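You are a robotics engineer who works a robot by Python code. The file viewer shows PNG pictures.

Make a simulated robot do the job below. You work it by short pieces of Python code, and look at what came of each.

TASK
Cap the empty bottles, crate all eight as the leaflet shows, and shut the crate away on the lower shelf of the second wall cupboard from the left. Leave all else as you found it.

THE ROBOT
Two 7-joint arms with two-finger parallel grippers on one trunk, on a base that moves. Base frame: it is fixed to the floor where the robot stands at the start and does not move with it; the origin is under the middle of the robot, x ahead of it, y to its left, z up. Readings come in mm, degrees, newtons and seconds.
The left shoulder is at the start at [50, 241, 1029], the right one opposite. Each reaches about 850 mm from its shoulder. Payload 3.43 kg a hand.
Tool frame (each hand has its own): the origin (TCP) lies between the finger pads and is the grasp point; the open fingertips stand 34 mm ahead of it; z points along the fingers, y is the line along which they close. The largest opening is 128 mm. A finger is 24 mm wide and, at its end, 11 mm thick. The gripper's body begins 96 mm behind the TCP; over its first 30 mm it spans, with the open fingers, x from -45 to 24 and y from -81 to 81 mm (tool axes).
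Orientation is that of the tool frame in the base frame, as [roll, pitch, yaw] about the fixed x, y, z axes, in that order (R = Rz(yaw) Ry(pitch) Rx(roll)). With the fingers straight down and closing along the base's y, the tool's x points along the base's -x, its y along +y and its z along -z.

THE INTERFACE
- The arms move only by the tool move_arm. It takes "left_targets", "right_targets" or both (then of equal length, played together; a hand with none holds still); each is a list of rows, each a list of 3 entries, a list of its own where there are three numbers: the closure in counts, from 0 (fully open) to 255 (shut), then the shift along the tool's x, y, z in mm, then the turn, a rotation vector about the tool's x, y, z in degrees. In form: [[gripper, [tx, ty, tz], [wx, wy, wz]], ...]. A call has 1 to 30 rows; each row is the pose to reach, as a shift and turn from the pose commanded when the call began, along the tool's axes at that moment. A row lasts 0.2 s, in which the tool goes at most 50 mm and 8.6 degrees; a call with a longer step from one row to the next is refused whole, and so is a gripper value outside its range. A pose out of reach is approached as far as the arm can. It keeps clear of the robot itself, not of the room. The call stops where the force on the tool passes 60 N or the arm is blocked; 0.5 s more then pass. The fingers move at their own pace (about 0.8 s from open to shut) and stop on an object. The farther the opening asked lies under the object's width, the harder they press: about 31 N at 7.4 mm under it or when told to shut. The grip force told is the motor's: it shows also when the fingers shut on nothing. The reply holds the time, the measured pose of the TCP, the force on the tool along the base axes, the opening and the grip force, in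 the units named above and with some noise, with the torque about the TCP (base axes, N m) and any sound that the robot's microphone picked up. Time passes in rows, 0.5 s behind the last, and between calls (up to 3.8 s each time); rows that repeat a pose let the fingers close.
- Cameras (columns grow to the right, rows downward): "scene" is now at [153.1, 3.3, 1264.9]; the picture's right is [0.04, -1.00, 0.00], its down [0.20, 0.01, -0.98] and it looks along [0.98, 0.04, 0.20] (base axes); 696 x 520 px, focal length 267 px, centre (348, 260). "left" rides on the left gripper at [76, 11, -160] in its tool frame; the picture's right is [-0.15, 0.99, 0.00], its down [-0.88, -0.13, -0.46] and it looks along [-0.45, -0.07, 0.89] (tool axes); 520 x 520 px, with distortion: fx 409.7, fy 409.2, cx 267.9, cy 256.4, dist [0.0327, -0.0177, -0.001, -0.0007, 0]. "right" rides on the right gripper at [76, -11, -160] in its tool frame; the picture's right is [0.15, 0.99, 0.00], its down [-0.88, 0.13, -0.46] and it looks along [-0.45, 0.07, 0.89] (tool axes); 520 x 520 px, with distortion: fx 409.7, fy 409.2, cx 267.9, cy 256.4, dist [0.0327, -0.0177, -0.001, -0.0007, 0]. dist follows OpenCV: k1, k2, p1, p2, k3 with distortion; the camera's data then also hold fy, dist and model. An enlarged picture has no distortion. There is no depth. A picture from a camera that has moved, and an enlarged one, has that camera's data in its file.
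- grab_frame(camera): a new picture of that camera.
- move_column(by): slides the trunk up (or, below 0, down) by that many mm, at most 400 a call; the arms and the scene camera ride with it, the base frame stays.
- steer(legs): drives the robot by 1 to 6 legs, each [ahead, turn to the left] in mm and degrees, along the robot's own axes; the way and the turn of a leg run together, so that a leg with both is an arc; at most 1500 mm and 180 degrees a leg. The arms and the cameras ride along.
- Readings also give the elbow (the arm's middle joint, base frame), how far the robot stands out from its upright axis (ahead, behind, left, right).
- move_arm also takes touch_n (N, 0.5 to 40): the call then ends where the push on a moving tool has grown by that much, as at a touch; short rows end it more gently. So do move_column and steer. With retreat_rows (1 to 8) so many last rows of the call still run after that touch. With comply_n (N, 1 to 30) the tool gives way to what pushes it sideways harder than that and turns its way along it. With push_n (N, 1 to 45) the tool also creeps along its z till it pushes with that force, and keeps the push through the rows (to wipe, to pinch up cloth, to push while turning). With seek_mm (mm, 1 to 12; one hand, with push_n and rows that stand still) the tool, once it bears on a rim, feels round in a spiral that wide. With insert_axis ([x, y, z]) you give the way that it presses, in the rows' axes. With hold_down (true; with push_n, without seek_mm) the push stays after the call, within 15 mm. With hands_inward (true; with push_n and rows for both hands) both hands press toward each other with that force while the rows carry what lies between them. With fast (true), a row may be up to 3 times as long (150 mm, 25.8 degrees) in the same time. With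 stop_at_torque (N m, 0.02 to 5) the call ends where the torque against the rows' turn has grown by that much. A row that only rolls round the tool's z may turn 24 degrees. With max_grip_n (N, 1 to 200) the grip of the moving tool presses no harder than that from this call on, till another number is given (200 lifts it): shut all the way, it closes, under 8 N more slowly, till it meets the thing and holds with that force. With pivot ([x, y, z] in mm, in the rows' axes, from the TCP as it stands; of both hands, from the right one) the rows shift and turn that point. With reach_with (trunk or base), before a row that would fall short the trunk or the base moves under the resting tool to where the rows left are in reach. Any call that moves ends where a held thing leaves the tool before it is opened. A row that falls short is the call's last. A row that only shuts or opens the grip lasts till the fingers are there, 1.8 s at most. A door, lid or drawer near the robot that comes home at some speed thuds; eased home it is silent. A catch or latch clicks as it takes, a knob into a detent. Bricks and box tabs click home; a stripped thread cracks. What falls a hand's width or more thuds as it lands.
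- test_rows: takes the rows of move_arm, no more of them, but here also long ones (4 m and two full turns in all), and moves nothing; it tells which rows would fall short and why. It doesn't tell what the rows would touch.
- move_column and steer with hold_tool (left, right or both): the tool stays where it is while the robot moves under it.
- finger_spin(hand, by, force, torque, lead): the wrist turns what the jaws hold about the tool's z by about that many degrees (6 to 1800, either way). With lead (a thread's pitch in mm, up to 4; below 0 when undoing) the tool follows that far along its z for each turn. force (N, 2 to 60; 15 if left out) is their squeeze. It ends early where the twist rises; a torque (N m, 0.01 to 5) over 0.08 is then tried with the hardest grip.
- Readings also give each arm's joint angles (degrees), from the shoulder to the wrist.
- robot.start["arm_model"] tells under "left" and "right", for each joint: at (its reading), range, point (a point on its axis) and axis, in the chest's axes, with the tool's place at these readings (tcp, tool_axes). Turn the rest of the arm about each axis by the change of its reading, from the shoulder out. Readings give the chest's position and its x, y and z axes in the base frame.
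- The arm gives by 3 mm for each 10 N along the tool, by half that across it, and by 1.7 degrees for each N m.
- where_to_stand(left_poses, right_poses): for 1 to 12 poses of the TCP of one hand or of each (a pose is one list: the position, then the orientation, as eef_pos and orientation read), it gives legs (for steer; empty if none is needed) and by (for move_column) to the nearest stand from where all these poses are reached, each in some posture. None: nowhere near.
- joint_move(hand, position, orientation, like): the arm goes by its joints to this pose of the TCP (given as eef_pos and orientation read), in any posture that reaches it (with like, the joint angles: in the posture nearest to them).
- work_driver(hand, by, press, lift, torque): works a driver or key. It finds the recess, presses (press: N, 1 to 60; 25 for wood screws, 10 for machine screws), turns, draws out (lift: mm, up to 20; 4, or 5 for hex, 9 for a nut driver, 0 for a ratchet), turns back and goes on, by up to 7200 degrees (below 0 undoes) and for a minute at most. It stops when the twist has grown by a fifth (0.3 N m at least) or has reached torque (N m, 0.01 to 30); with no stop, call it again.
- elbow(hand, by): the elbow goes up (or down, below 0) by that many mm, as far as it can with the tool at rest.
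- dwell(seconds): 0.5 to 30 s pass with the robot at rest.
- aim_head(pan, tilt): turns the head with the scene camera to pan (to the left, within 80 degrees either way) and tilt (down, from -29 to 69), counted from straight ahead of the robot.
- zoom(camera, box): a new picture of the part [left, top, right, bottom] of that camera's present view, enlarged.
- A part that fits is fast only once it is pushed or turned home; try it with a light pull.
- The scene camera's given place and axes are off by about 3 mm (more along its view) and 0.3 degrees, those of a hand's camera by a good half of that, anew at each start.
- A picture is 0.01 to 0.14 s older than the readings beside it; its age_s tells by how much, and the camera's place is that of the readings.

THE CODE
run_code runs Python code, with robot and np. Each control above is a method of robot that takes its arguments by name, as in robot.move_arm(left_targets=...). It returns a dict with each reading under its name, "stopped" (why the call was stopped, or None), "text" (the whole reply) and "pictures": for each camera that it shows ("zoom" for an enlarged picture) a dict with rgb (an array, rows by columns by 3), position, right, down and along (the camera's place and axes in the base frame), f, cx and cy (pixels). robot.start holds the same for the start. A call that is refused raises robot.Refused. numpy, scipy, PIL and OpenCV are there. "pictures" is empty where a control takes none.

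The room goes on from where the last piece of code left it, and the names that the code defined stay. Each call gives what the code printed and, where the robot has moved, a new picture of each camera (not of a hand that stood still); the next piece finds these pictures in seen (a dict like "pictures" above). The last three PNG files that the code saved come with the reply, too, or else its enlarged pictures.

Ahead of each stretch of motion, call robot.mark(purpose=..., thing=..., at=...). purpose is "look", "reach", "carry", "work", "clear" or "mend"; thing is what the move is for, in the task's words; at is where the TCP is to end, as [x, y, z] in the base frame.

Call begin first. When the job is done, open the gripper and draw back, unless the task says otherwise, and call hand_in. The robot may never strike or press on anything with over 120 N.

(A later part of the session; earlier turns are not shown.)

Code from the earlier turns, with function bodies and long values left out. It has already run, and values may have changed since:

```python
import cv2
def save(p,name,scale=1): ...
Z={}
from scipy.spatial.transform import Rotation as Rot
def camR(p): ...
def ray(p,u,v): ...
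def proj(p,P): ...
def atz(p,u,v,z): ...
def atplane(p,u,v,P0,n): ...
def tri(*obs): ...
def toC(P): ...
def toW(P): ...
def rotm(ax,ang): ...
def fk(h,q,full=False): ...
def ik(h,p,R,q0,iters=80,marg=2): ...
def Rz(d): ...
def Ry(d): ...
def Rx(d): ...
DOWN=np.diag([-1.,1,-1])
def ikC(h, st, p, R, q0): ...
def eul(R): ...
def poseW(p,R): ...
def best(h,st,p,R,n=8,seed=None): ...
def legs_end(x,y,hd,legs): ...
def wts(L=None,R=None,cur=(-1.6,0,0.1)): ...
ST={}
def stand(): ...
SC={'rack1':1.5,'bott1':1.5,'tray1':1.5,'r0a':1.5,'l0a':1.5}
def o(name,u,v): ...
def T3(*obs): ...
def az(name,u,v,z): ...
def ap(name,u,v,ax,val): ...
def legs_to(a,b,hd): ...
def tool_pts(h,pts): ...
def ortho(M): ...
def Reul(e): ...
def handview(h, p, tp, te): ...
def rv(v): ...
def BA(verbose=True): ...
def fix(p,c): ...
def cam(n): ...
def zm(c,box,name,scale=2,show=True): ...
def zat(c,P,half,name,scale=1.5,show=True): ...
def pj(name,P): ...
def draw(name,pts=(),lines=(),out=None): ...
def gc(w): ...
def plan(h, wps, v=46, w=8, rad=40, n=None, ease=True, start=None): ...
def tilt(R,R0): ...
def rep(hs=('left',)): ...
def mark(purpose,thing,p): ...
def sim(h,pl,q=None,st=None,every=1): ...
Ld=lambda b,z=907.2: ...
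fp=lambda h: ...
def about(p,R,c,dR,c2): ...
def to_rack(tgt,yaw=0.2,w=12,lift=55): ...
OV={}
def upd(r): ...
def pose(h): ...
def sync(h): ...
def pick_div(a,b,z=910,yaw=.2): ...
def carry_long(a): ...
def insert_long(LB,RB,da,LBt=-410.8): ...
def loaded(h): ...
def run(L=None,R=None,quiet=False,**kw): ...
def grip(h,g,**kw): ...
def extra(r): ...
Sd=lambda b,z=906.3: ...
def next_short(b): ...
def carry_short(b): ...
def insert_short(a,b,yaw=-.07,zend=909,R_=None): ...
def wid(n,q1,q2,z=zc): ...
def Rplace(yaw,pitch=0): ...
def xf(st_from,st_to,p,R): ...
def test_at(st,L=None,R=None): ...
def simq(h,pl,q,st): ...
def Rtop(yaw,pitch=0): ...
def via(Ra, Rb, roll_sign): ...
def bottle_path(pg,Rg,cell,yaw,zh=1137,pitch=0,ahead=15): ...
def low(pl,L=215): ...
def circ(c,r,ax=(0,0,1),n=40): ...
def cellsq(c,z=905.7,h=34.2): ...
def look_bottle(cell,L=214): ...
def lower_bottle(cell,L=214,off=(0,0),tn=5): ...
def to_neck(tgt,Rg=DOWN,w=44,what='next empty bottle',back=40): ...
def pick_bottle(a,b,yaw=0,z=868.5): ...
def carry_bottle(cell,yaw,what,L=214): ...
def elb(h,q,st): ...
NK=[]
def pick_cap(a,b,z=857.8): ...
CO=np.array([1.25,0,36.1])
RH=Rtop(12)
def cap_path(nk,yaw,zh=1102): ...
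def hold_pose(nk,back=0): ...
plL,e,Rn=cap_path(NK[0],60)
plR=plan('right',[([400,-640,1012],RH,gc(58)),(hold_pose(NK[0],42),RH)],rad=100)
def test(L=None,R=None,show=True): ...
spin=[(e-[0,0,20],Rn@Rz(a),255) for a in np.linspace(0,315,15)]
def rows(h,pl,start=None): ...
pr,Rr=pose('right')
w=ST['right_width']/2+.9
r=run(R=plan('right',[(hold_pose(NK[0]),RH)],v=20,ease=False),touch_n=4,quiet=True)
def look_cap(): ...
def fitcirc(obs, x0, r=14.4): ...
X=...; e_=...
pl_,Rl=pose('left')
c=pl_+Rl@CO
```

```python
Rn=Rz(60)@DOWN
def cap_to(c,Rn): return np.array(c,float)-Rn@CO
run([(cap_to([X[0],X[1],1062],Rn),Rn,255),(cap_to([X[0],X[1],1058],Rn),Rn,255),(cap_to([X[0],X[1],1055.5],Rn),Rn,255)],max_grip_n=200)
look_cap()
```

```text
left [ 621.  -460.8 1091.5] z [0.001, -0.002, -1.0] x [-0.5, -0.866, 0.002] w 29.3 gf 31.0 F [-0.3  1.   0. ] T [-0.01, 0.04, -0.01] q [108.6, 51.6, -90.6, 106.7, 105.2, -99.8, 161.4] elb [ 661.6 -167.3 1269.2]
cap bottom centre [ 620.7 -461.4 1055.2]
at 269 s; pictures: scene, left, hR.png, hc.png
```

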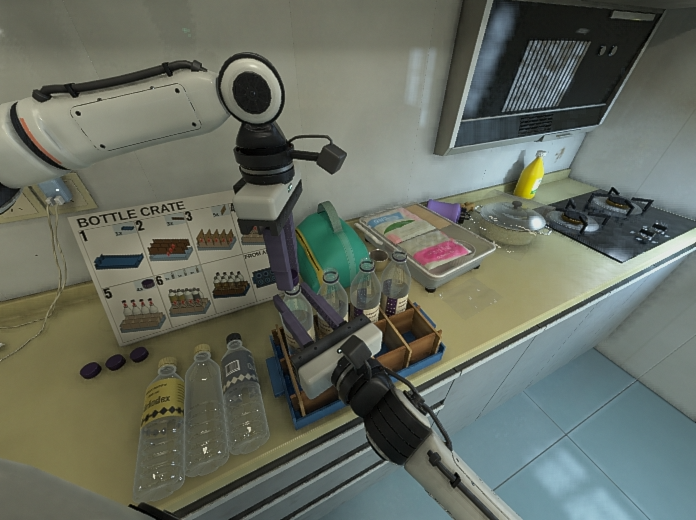

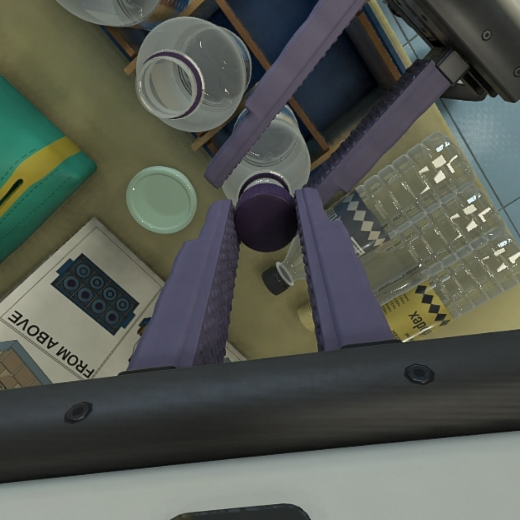

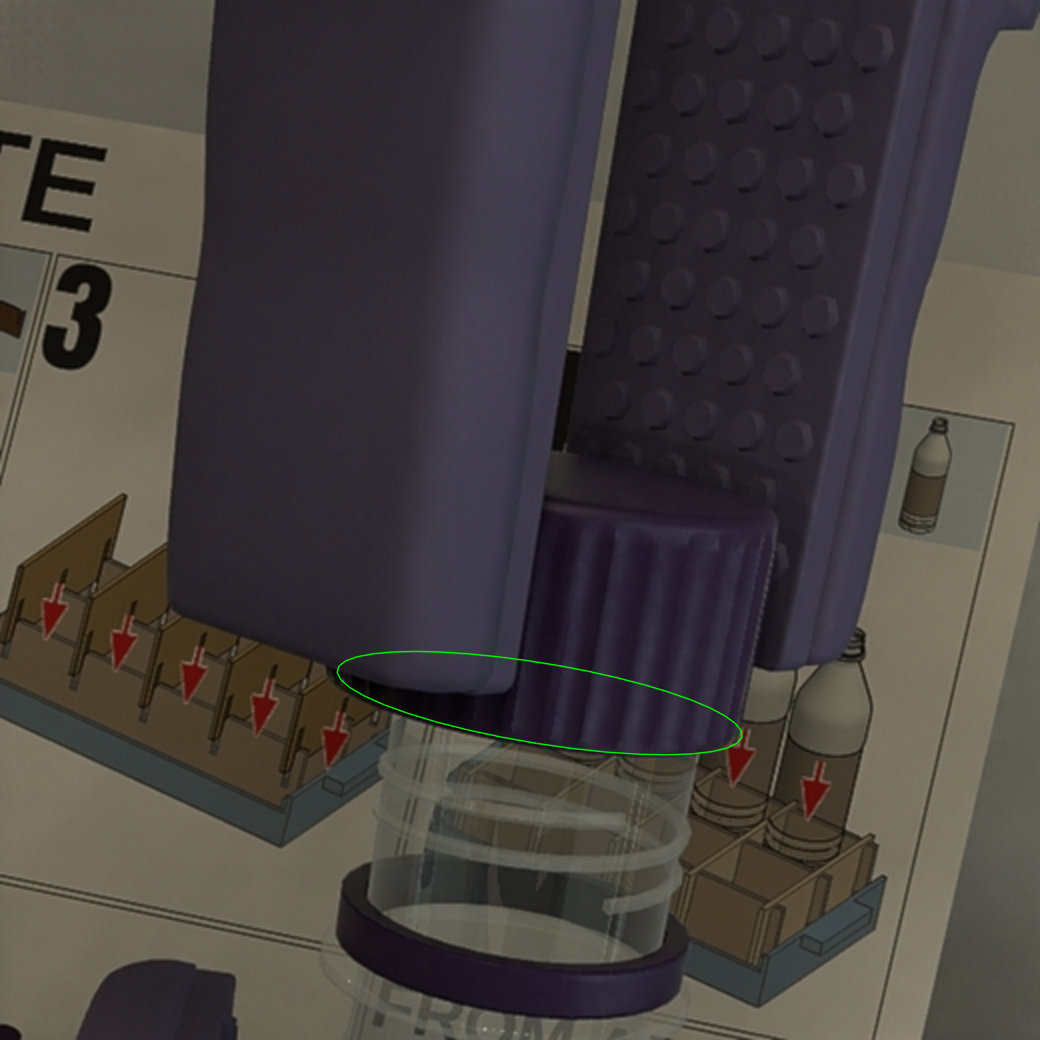

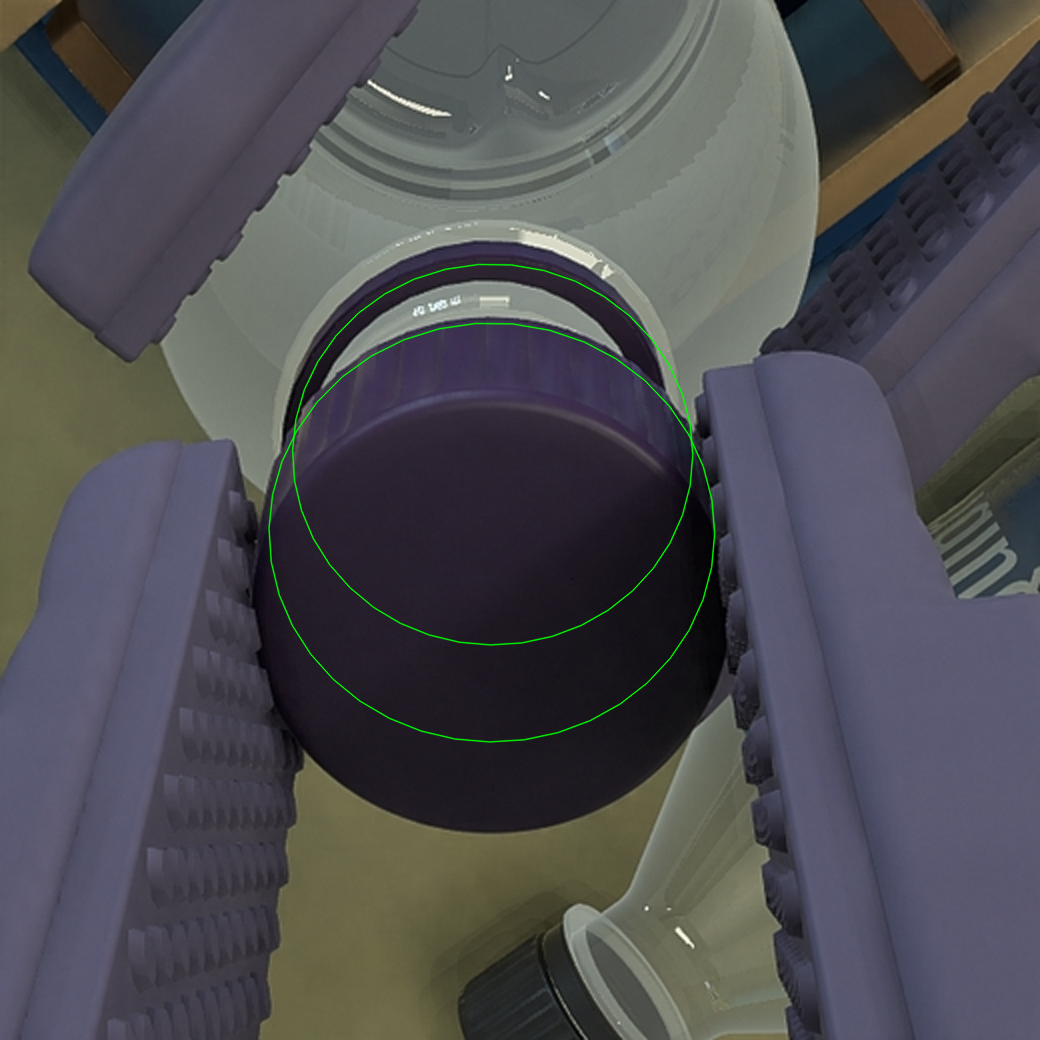

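```python
p,R=pose('left');d=np.array([.6,-.9,0])
r=run([(p+d-[0,0,z],R,255) for z in(0.5,2,3.5,5,6.5,8,9.5,11,12.5,14,15.5)],touch_n=3)
look_cap()
```

```text
>> stopped in row 10 (left hand): the force on the tool changed by as much as was asked; the commanded pose now lies on the row's line, as far along as the tool got
left [ 621.  -461.  1080.9] z [0.001, -0.002, -1.0] x [-0.5, -0.866, 0.002] w 29.3 gf 30.4 F [ 0.9 -0.3  0.5] T [-0.02, -0.03, -0.02] q [107.4, 51.7, -91.0, 107.3, 104.1, -98.7, 161.7] elb [ 660.3 -166.2 1268.2]
cap bottom centre [ 620.6 -462.  1044.4]
at 272 s; pictures: scene, right, left, hR.png, hc.png
```

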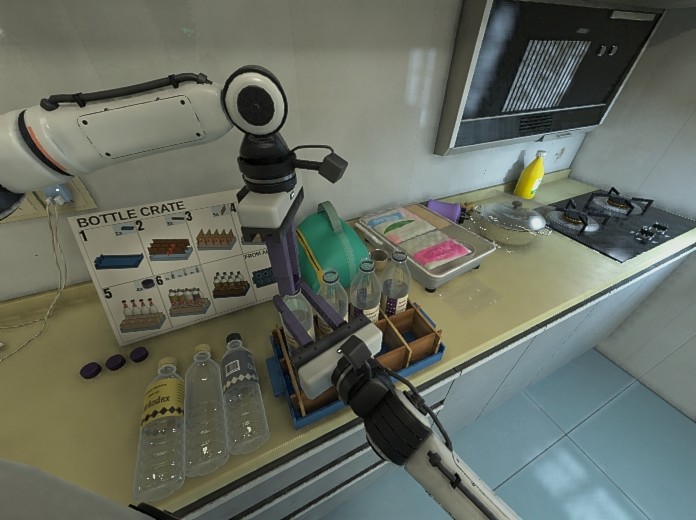

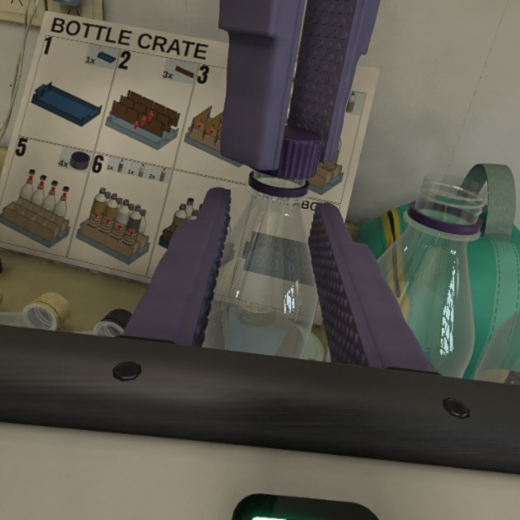

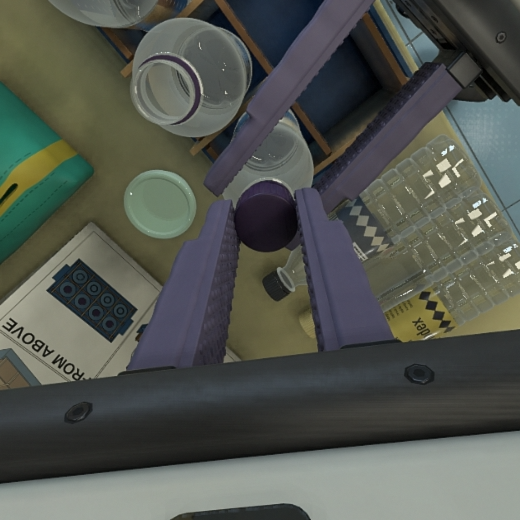

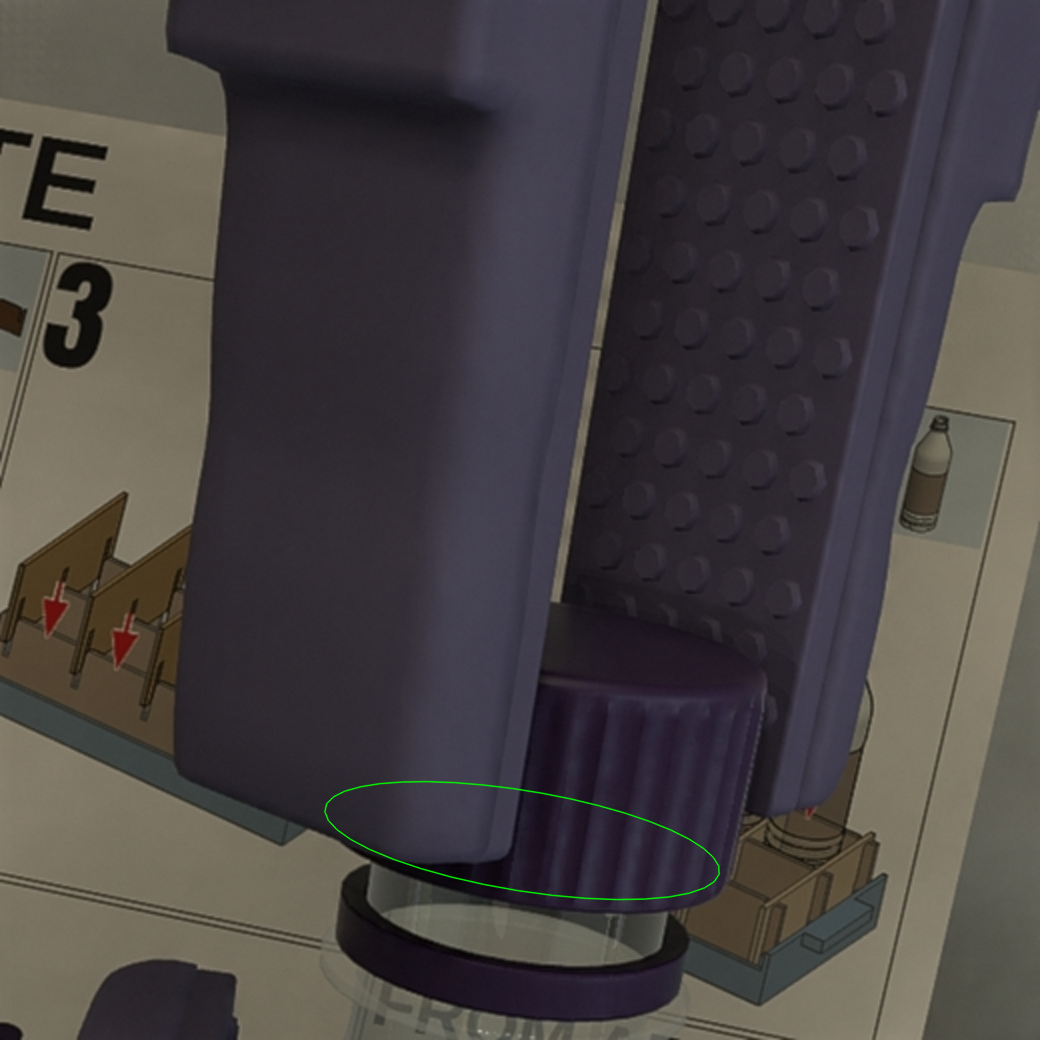

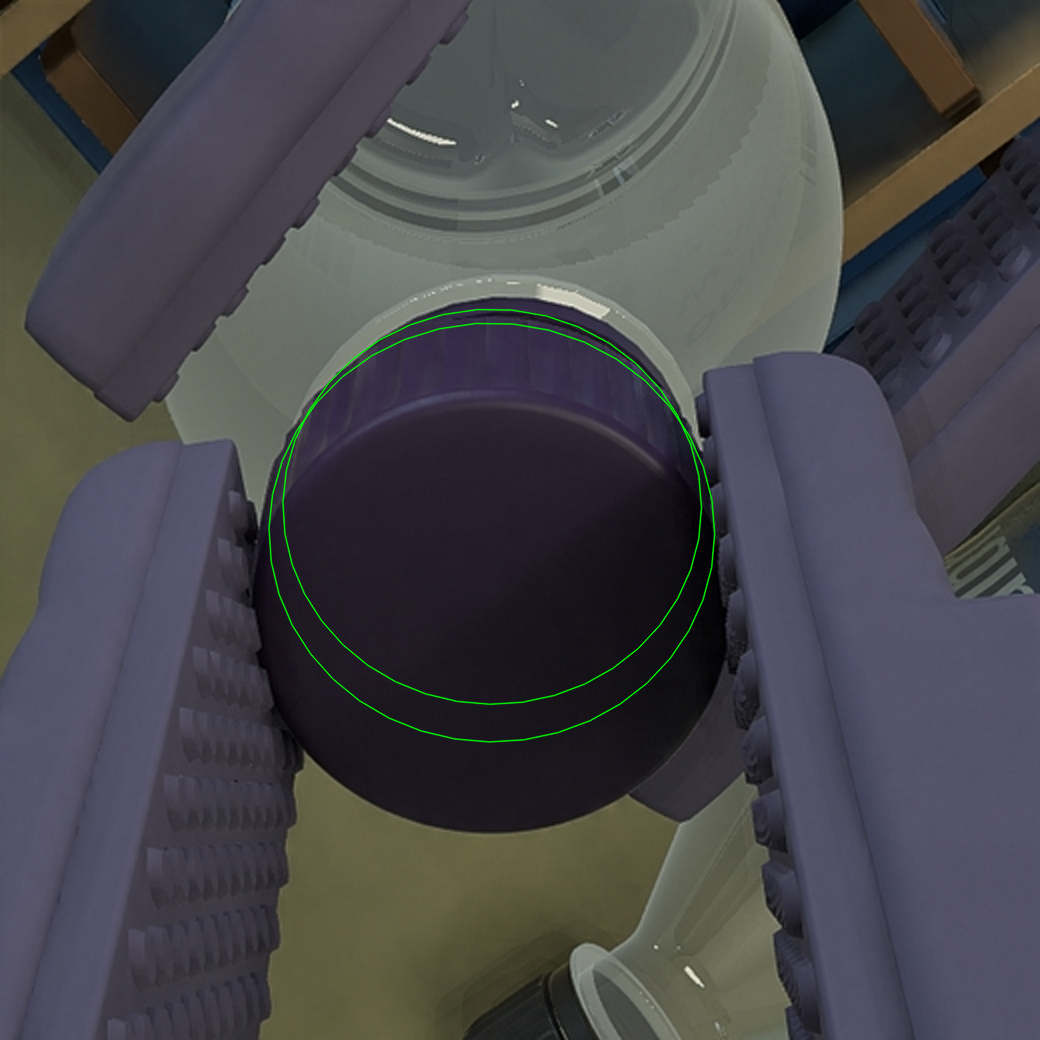

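```python
def stroke(total,tq=.45,push=4,piv=None,step=22):
    n=int(np.ceil(abs(total)/step));rw=[[255,[0,0,0],[0,0,float(total*(i+1)/n)]] for i in range(n)]
    j0=ST['left_joint angles'][6];z0=pose('left')[0][2]
    r=upd(robot.move_arm(left_targets=rw,push_n=push,stop_at_torque=tq,pivot=[float(x) for x in (piv if piv is not None else [CO[0],CO[1],0])]));extra(r);rep(('left','right'))
    print('J7 moved',round(j0-ST['left_joint angles'][6]),'dz',round(pose('left')[0][2]-z0,1));return r
mark('work','first cap',pose('left')[0]-[0,0,3])
r=stroke(325)
zm('right',[190,20,370,200],'hR',1.5)
```

```text
left [ 620.6 -461.  1079. ] z [0.002, -0.003, -1.0] x [0.08, -0.997, 0.003] w 29.3 gf 30.8 F [0.9 0.  2.8] T [-0.01, -0.04, 0.03] q [87.4, 49.3, -66.1, 107.7, 95.2, -111.3, -161.3] elb [ 668.2 -185.9 1204.1]
right [ 602.1 -465.3 1013.2] z [0.977, 0.211, 0.003] x [-0.003, 0.001, 1.0] w 39.7 gf 20.1 F [-0.1 -1.3 -0.4] T [0.01, 0.01, -0.04] q [24.3, 4.3, -63.6, 104.9, -8.9, -24.3, -148.3] elb [ 107.6 -632.4  927.5]
J7 moved 323 dz -1.5
at 275 s; pictures: scene, right, left, hR.png
```

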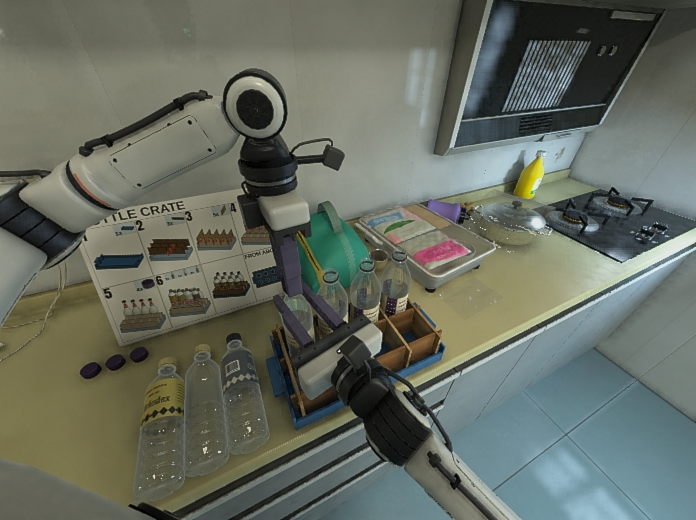

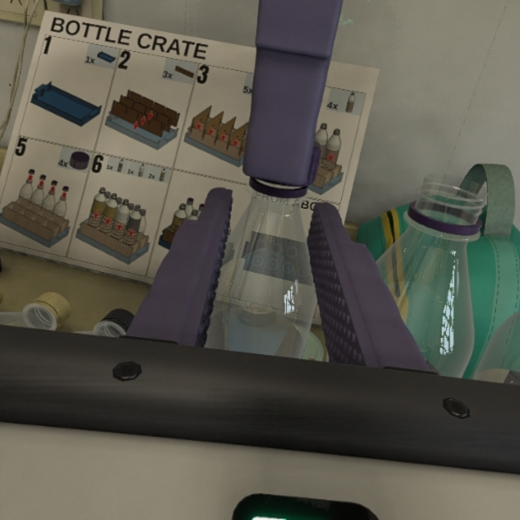

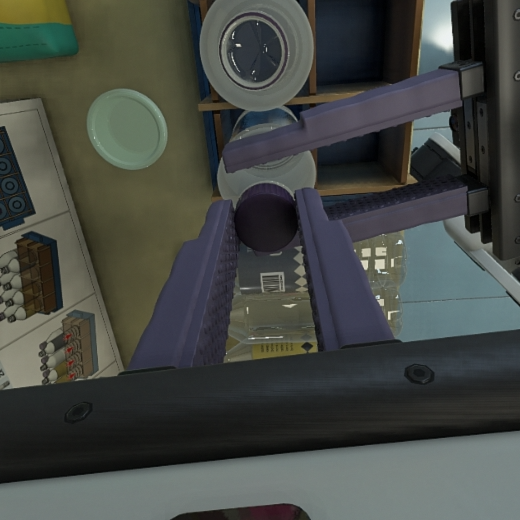

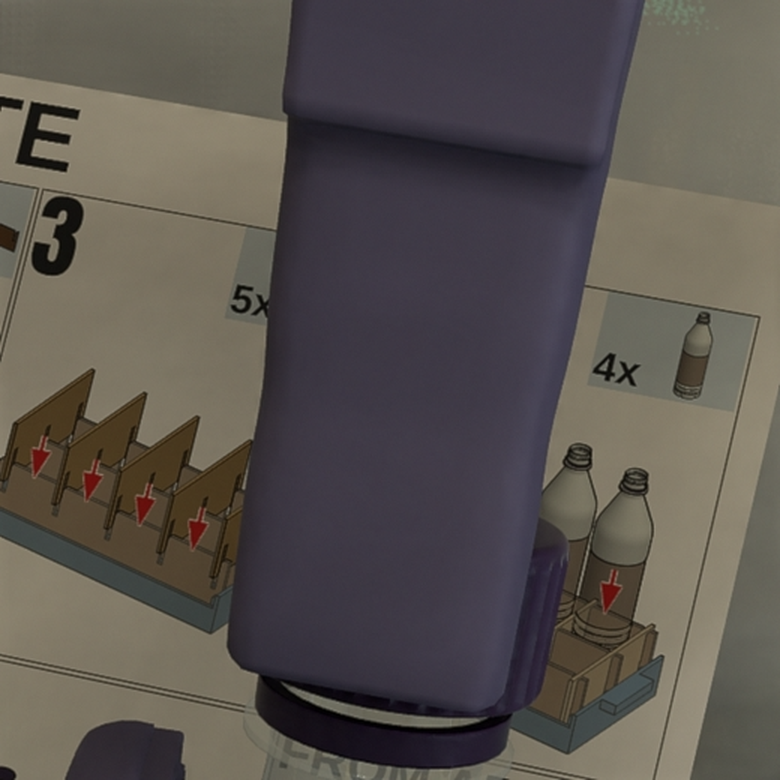

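```python
def regrip(back,piv=None):
    piv=[float(x) for x in (piv if piv is not None else [CO[0],CO[1],0])];n=int(np.ceil(back/23));g=int(gc(38))
    rw=[[g,[0,0,0],[0,0,0]]]+[[g,[0,0,0],[0,0,float(-back*(i+1)/n)]] for i in range(n)]+[[255,[0,0,0],[0,0,float(-back)]]]
    r=upd(robot.move_arm(left_targets=rw,pivot=piv));extra(r);rep();return r
regrip(200)
r=stroke(200,step=14)
zm('right',[190,20,370,200],'hR',1.5)
```

```text
left [ 621.8 -462.4 1078.2] z [0.0, 0.004, -1.0] x [-0.421, 0.907, 0.003] w 29.4 gf 30.5 F [ 1.1 -0.4  0.2] T [-0.01, 0.07, 0.01] q [105.9, 51.3, -89.7, 106.9, 103.4, -99.2, 36.7] elb [ 667.6 -170.2 1262.3]
  >> stopped in row 12 (left hand): the torque grew by the amount asked; the commanded pose is now the measured one
left [ 620.4 -461.8 1077.2] z [0.001, 0.002, -1.0] x [0.898, -0.44, 0.0] w 29.4 gf 30.9 F [-0.3  0.8 -0.9] T [-0.01, 0.01, -0.12] q [95.6, 50.7, -76.8, 107.2, 98.9, -105.8, -102.9] elb [ 666.2 -181.8 1230.8]
right [ 602.8 -466.2 1019.6] z [0.979, 0.201, 0.019] x [-0.018, -0.007, 1.0] w 35.6 gf 18.6 F [ 0.9 -0.3  4.2] T [0.02, -0.08, 0.08] q [23.8, 3.8, -62.9, 105.1, -9.6, -24.0, -148.3] elb [ 109.3 -626.6  924.4]
J7 moved 140 dz -1.0
at 282 s; pictures: scene, right, left, hR.png
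```

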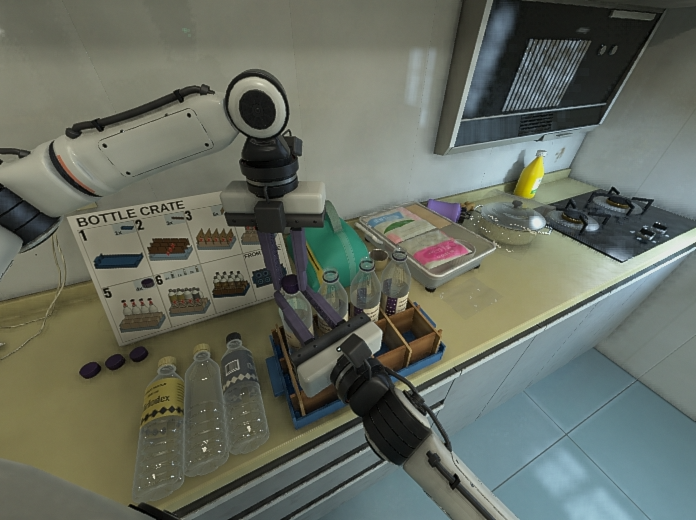

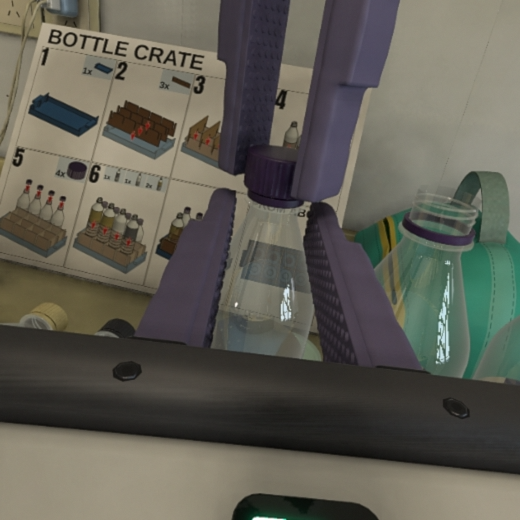

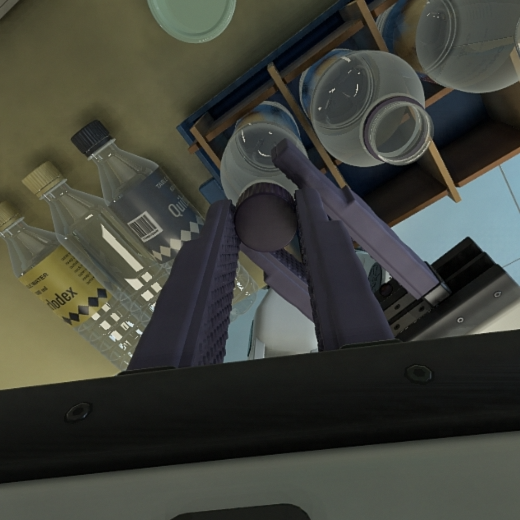

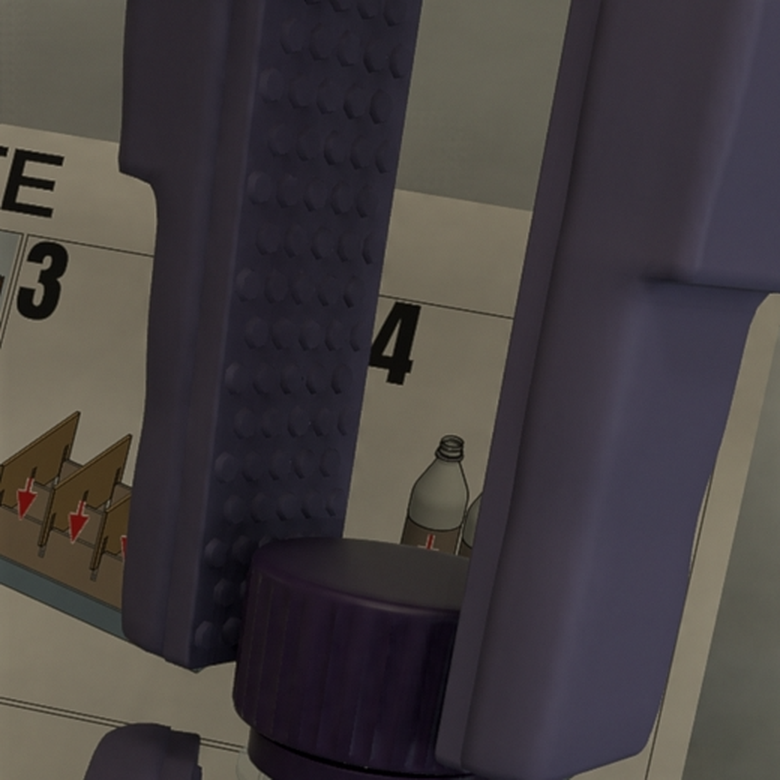

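```python
zm('right',[225,130,325,230],'hR',1.5);zm('scene',[262,262,340,360],'sS',1.5)
r=upd(robot.dwell(seconds=0.5)) if False else None
```

```text
at 282 s; pictures: hR.png, sS.png
```

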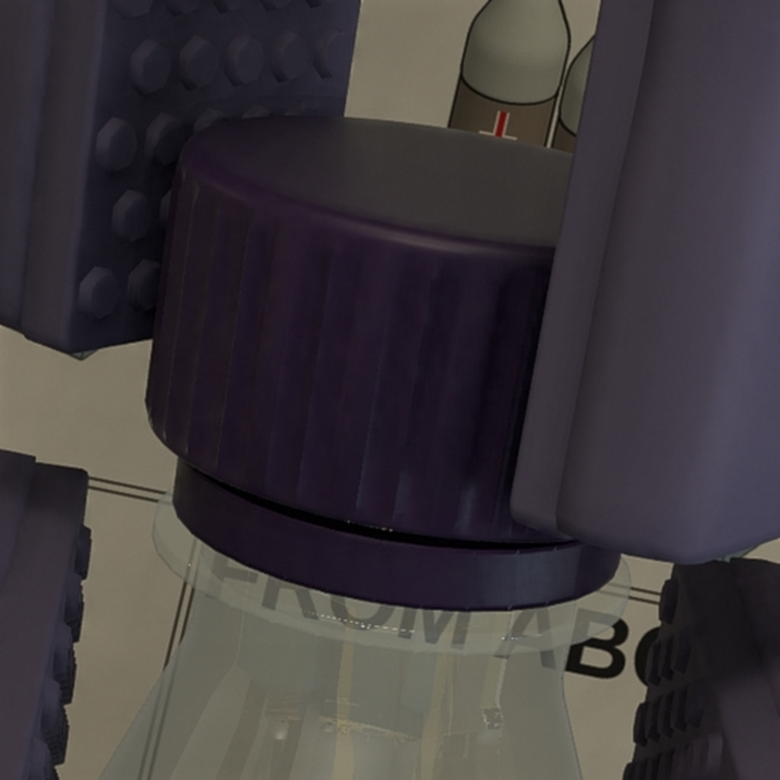

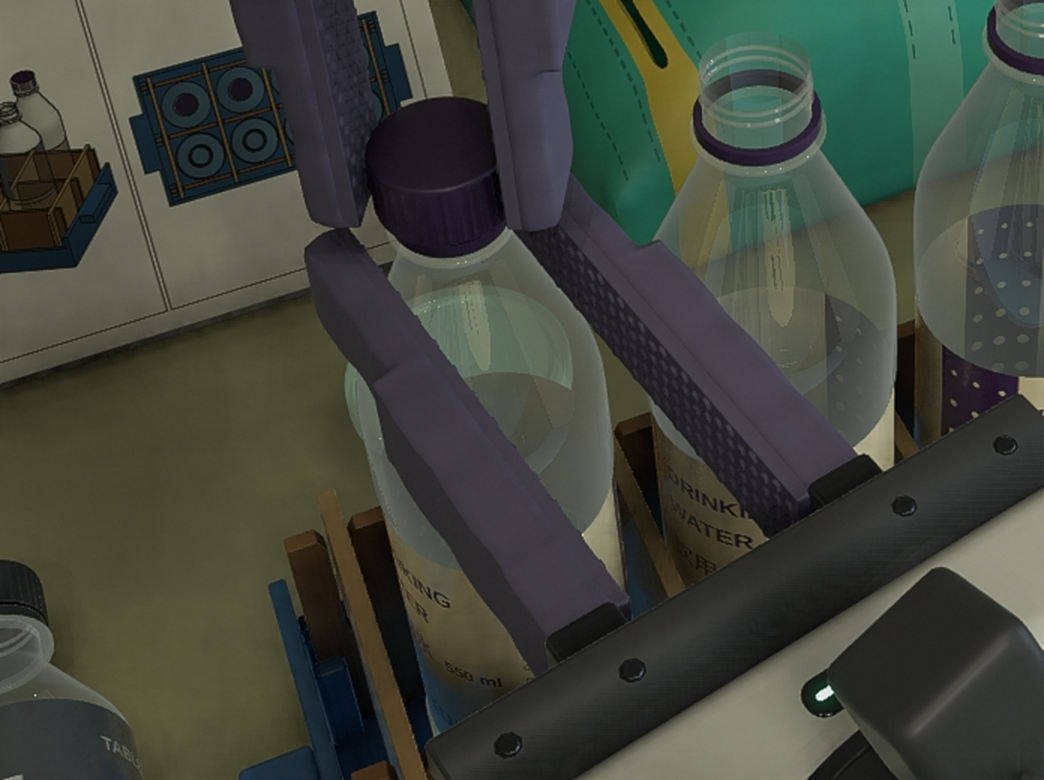

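```python
grip('right',255,max_grip_n=200)
def snap(n): 
    zm('right',[225,130,325,230],n+'R',1.5,show=False);zm('scene',[262,262,340,360],n+'S',1.5,show=False)
snap('t0')
for k in (1,2):
    r=upd(robot.move_arm(left_targets=[[255,[0,0,0],[0,0,float(a)]] for a in(2,4,6,6,6)],stop_at_torque=.7,pivot=[1.25,0,0]));extra(r);rep(('left','right'));snap('t%d'%k)
    if r['stopped'] or abs(ST['left_torque'][2])>.5: break
save(np.hstack([Z['t%dR'%i]['rgb'] for i in range(k+1)]),'cmpR.png');save(np.hstack([Z['t%dS'%i]['rgb'][200:,150:480] for i in range(k+1)]),'cmpS.png',1.5)
```

```text
right [ 602.5 -466.2 1019.3] z [0.979, 0.201, 0.019] x [-0.018, -0.006, 1.0] w 34.6 gf 26.7 F [ 0.7 -0.5  2.1] T [-0.01, -0.03, 0.07] q [23.8, 3.9, -63.0, 105.0, -9.6, -23.7, -148.3] elb [ 109.8 -626.7  923.9]
left [ 621.1 -461.1 1075.9] z [0.006, 0.003, -1.0] x [0.855, -0.518, 0.003] w 29.4 gf 30.9 F [0.5 0.5 2.1] T [-0.03, 0.01, 0.31] q [95.2, 50.8, -76.3, 107.6, 98.6, -105.9, -107.7] elb [ 669.5 -178.1 1227.4]
right [ 601.8 -463.9 1019.3] z [0.982, 0.189, 0.018] x [-0.016, -0.01, 1.0] w 32.0 gf 25.3 F [ 0.  -0.2  3.2] T [0.01, -0.04, -0.34] q [22.7, 3.2, -62.5, 105.4, -10.7, -24.7, -148.3] elb [ 107.1 -621.1  922.2]
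left [ 621.1 -461.6 1076. ] z [0.001, 0.001, -1.0] x [0.794, -0.607, 0.0] w 29.4 gf 30.5 F [-2.4 -0.5  2.3] T [0.03, 0.04, 0.25] q [94.8, 50.7, -75.9, 107.2, 98.5, -106.2, -114.2] elb [ 667.5 -178.9 1224.8]
right [ 602.3 -465.5 1020.9] z [0.981, 0.192, 0.019] x [-0.019, -0.005, 1.0] w 31.1 gf 27.6 F [ 2.  -0.1  4.8] T [-0.01, -0.09, -0.22] q [23.1, 3.3, -62.6, 105.3, -10.7, -24.4, -148.4] elb [ 109.1 -621.6  921.8]
at 285 s; pictures: scene, right, left, cmpR.png, cmpS.png
```

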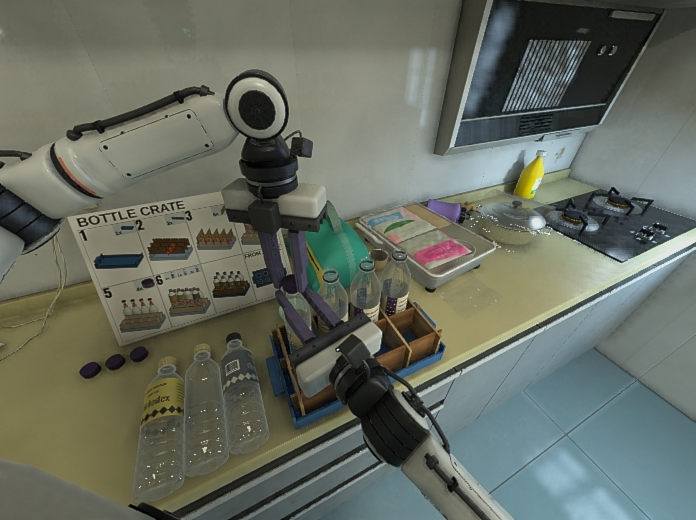

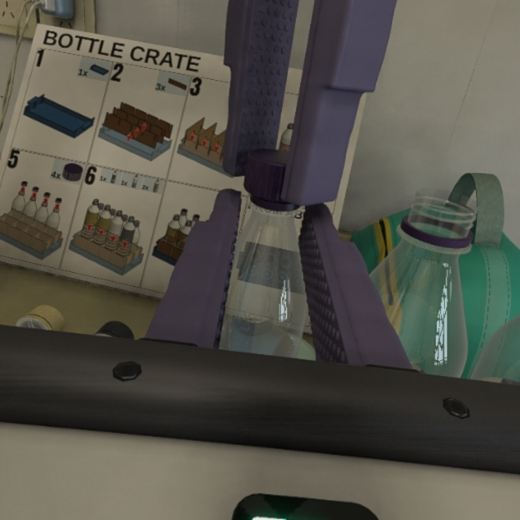

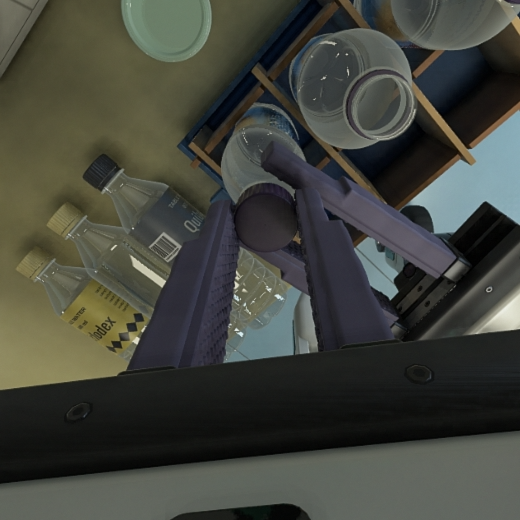

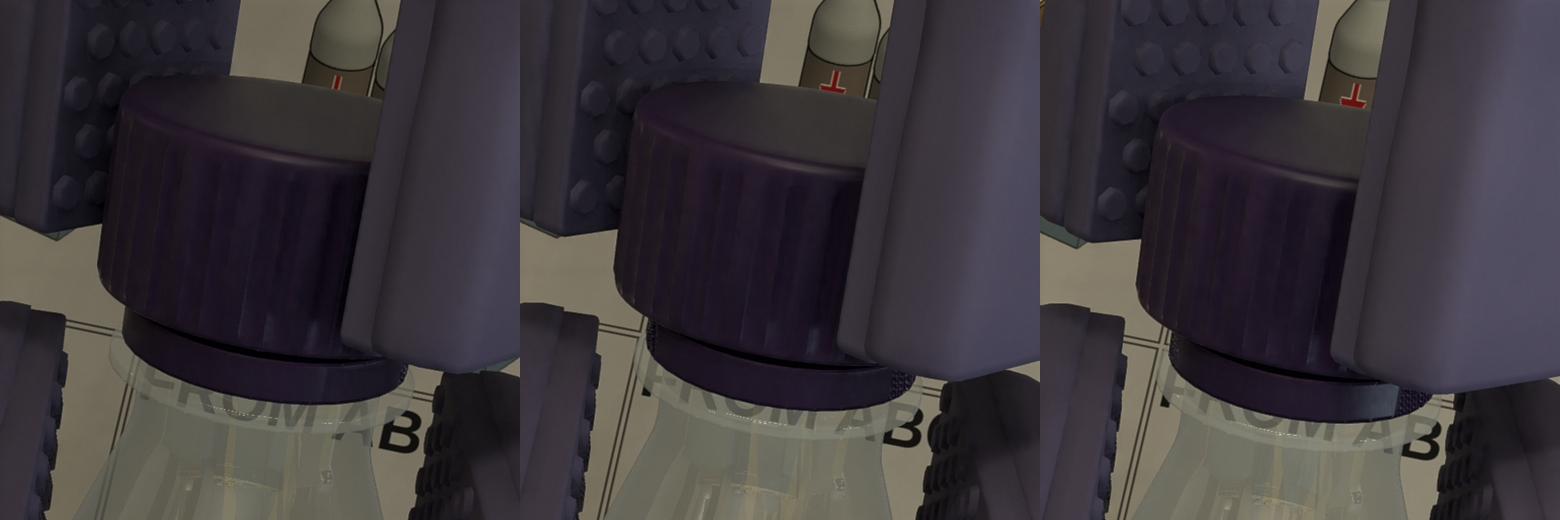

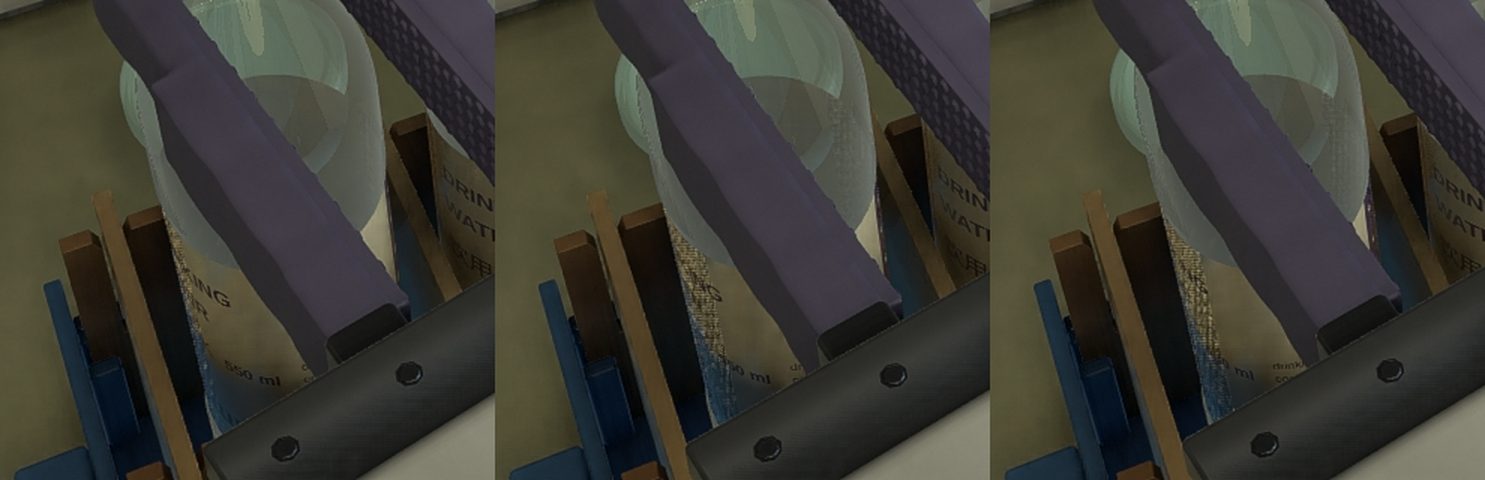

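```python
def yawof(R): return np.degrees(np.arctan2(-R[1,0],-R[0,0]))
def cur_yaw():
    # unwrapped, from the wrist joint (J7 is about yaw+100 over the crate)
    y=yawof(pose('left')[1]);return y+360*round((ST['left_joint angles'][6]-100-y)/360)
def yawpath(wps,y0,y1,rad,g,f0=0.1):
    pl=plan('left',[(x,pose('left')[1]) for x in wps],rad=rad);n=max(len(pl),int(np.ceil(abs(y1-y0)/8/(1-f0)))+1)
    pl=plan('left',[(x,pose('left')[1]) for x in wps],rad=rad,n=n)
    return [(x,Rz(y0+(y1-y0)*np.clip(((i+1)/n-f0)/(1-f0),0,1))@DOWN,g) for i,(x,_,_) in enumerate(pl)]
ZH=1002.
def hold_pose(nk,back=0): return np.array([nk[0],nk[1],ZH])-(18+back)*RH[:,2]
CAPS=[[781.8,-45.3],[781.8,-89],[781.8,-132.6],[781.8,-176.4]]
def next_cap(i,k):
    OV.clear();p,R=pose('left');pr,Rr=pose('right');g=gc(44);tgt=np.array(CAPS[i]+[925.])
    plL=[(p,R,g)]*3+yawpath([p+[0,0,45],[720,max(p[1]+130,-330),1105],tgt+[-5,0,70],tgt],cur_yaw(),-90,[20,90,40],g)
    q=pr-48*Rr[:,2]
    plR=[(pr,Rr,gc(62))]*4+[(x,y,gc(62)) for x,y,c in plan('right',[(q,Rr),(hold_pose(NK[k],48),RH)],v=25,rad=20)]
    print(len(plL),len(plR))
    if not test(plL,plR): return
    mark('reach','next cap',CAPS[i]+[858]);run(plL,plR)
    sync('left');sync('right');zm('left',[150,80,390,320],'h1',1.5);draw('h1',[CAPS[i]+[835.8]],[circ(CAPS[i]+[835.8],15)])
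    zm('right',[60,0,400,340],'hR',2);draw('hR',[],[circ(NK[k],14.4)])
next_cap(2,1)
```

```text
22 10
every row is in reach
left [ 784.5 -132.4  926. ] z [0.002, -0.0, -1.0] x [0.005, 1.0, 0.0] w 44.2 gf 0.1 F [ 0.4 -0.1  0. ] T [0.01, -0.01, 0.0] q [89.0, 100.3, -96.3, 97.7, 89.3, -82.6, -47.8] elb [ 551.6   54.9 1202.4]
right [ 556.8 -547.7  999.1] z [0.976, 0.216, -0.002] x [0.002, 0.0, 1.0] w 62.6 gf 0.1 F [ 0.1 -0.  -0.9] T [0.04, 0.01, 0.01] q [28.0, 21.9, -62.4, 111.5, -2.2, -17.0, -143.2] elb [  49.7 -699.9  942.5]
at 291 s; pictures: scene, right, left, h1.png, hR.png
```

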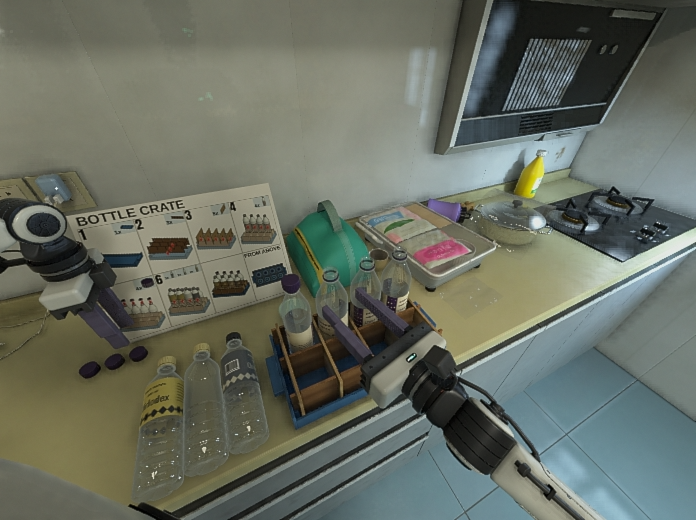

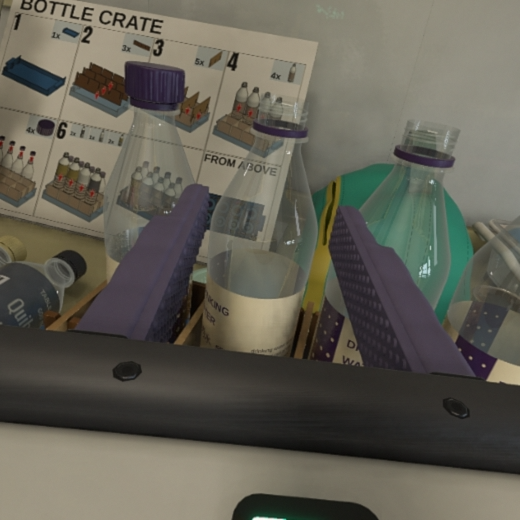

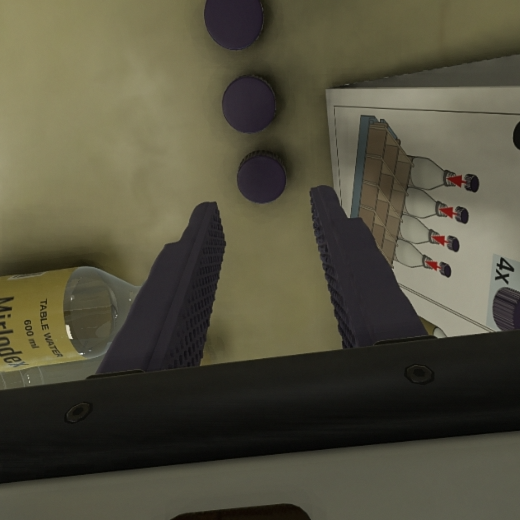

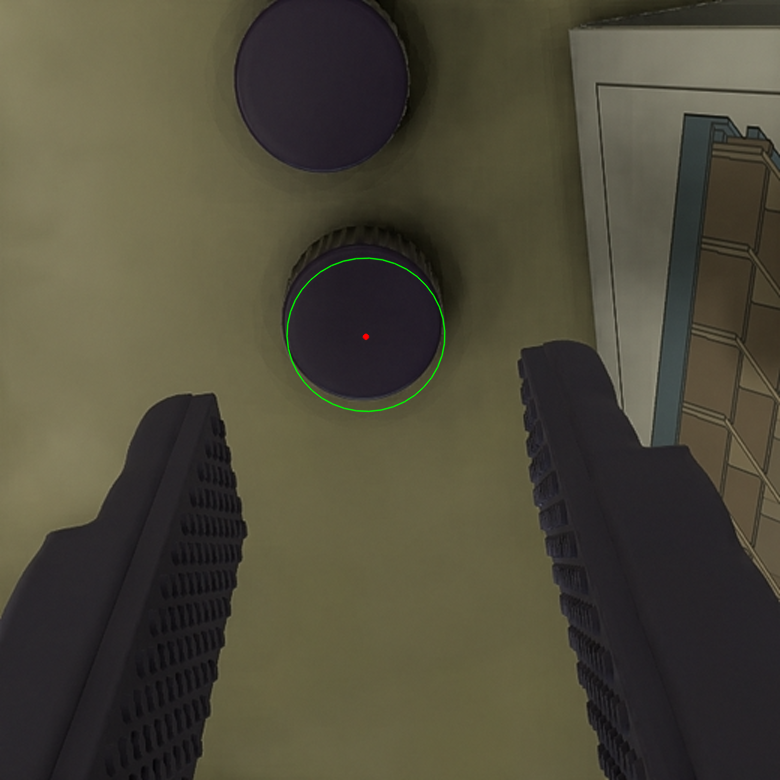

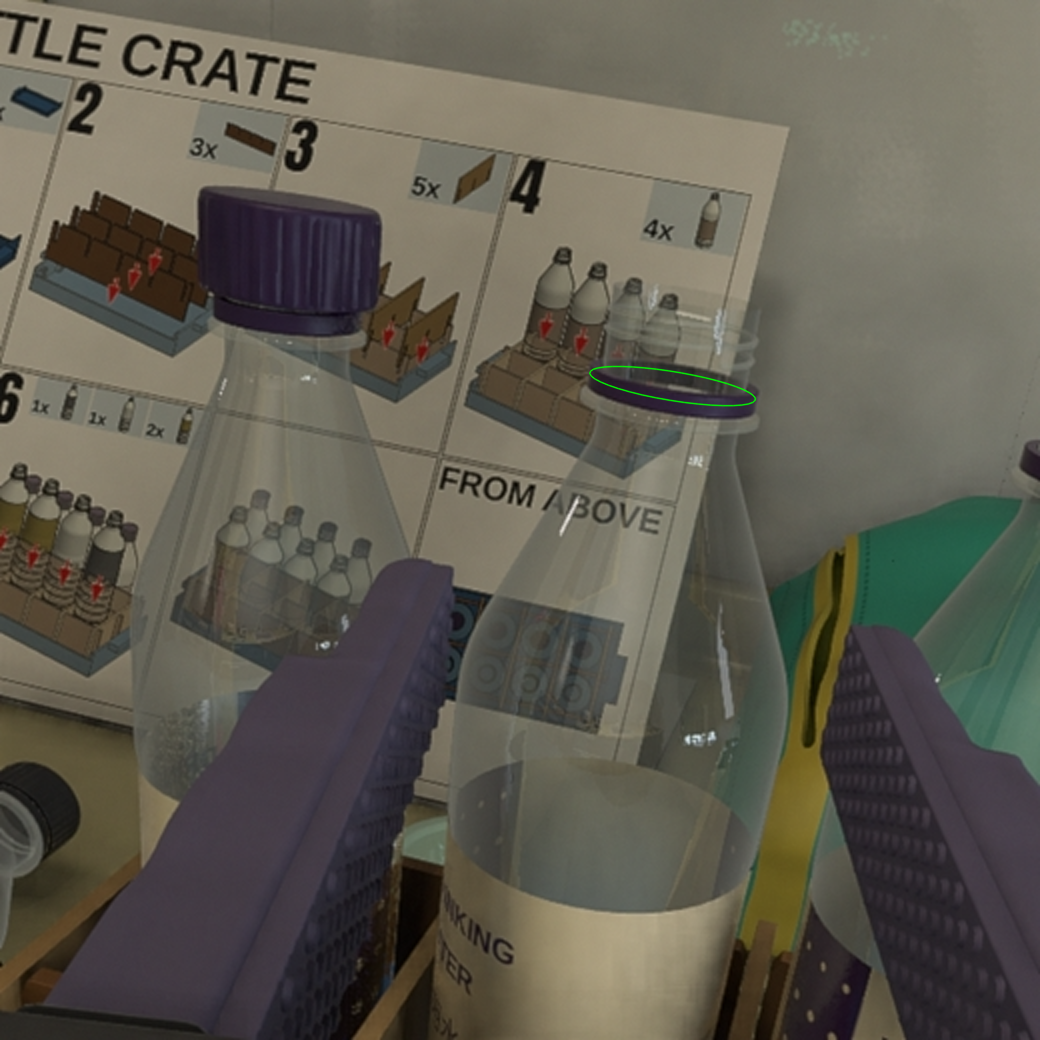

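```python
zm('right',[112,45,198,131],'g1',1.5)
zm('left',[0,180,130,400],'g2',1.5,show=False)
im=Z['nb1']['rgb'][330:450,100:230];save(cv2.resize(im,None,fx=6,fy=6,interpolation=cv2.INTER_CUBIC),'g3.png')
zat('scene',[705,-265,860],22,'g4',1.5)
```

```text
at 291 s; pictures: g1.png, g3.png, g4.png
```

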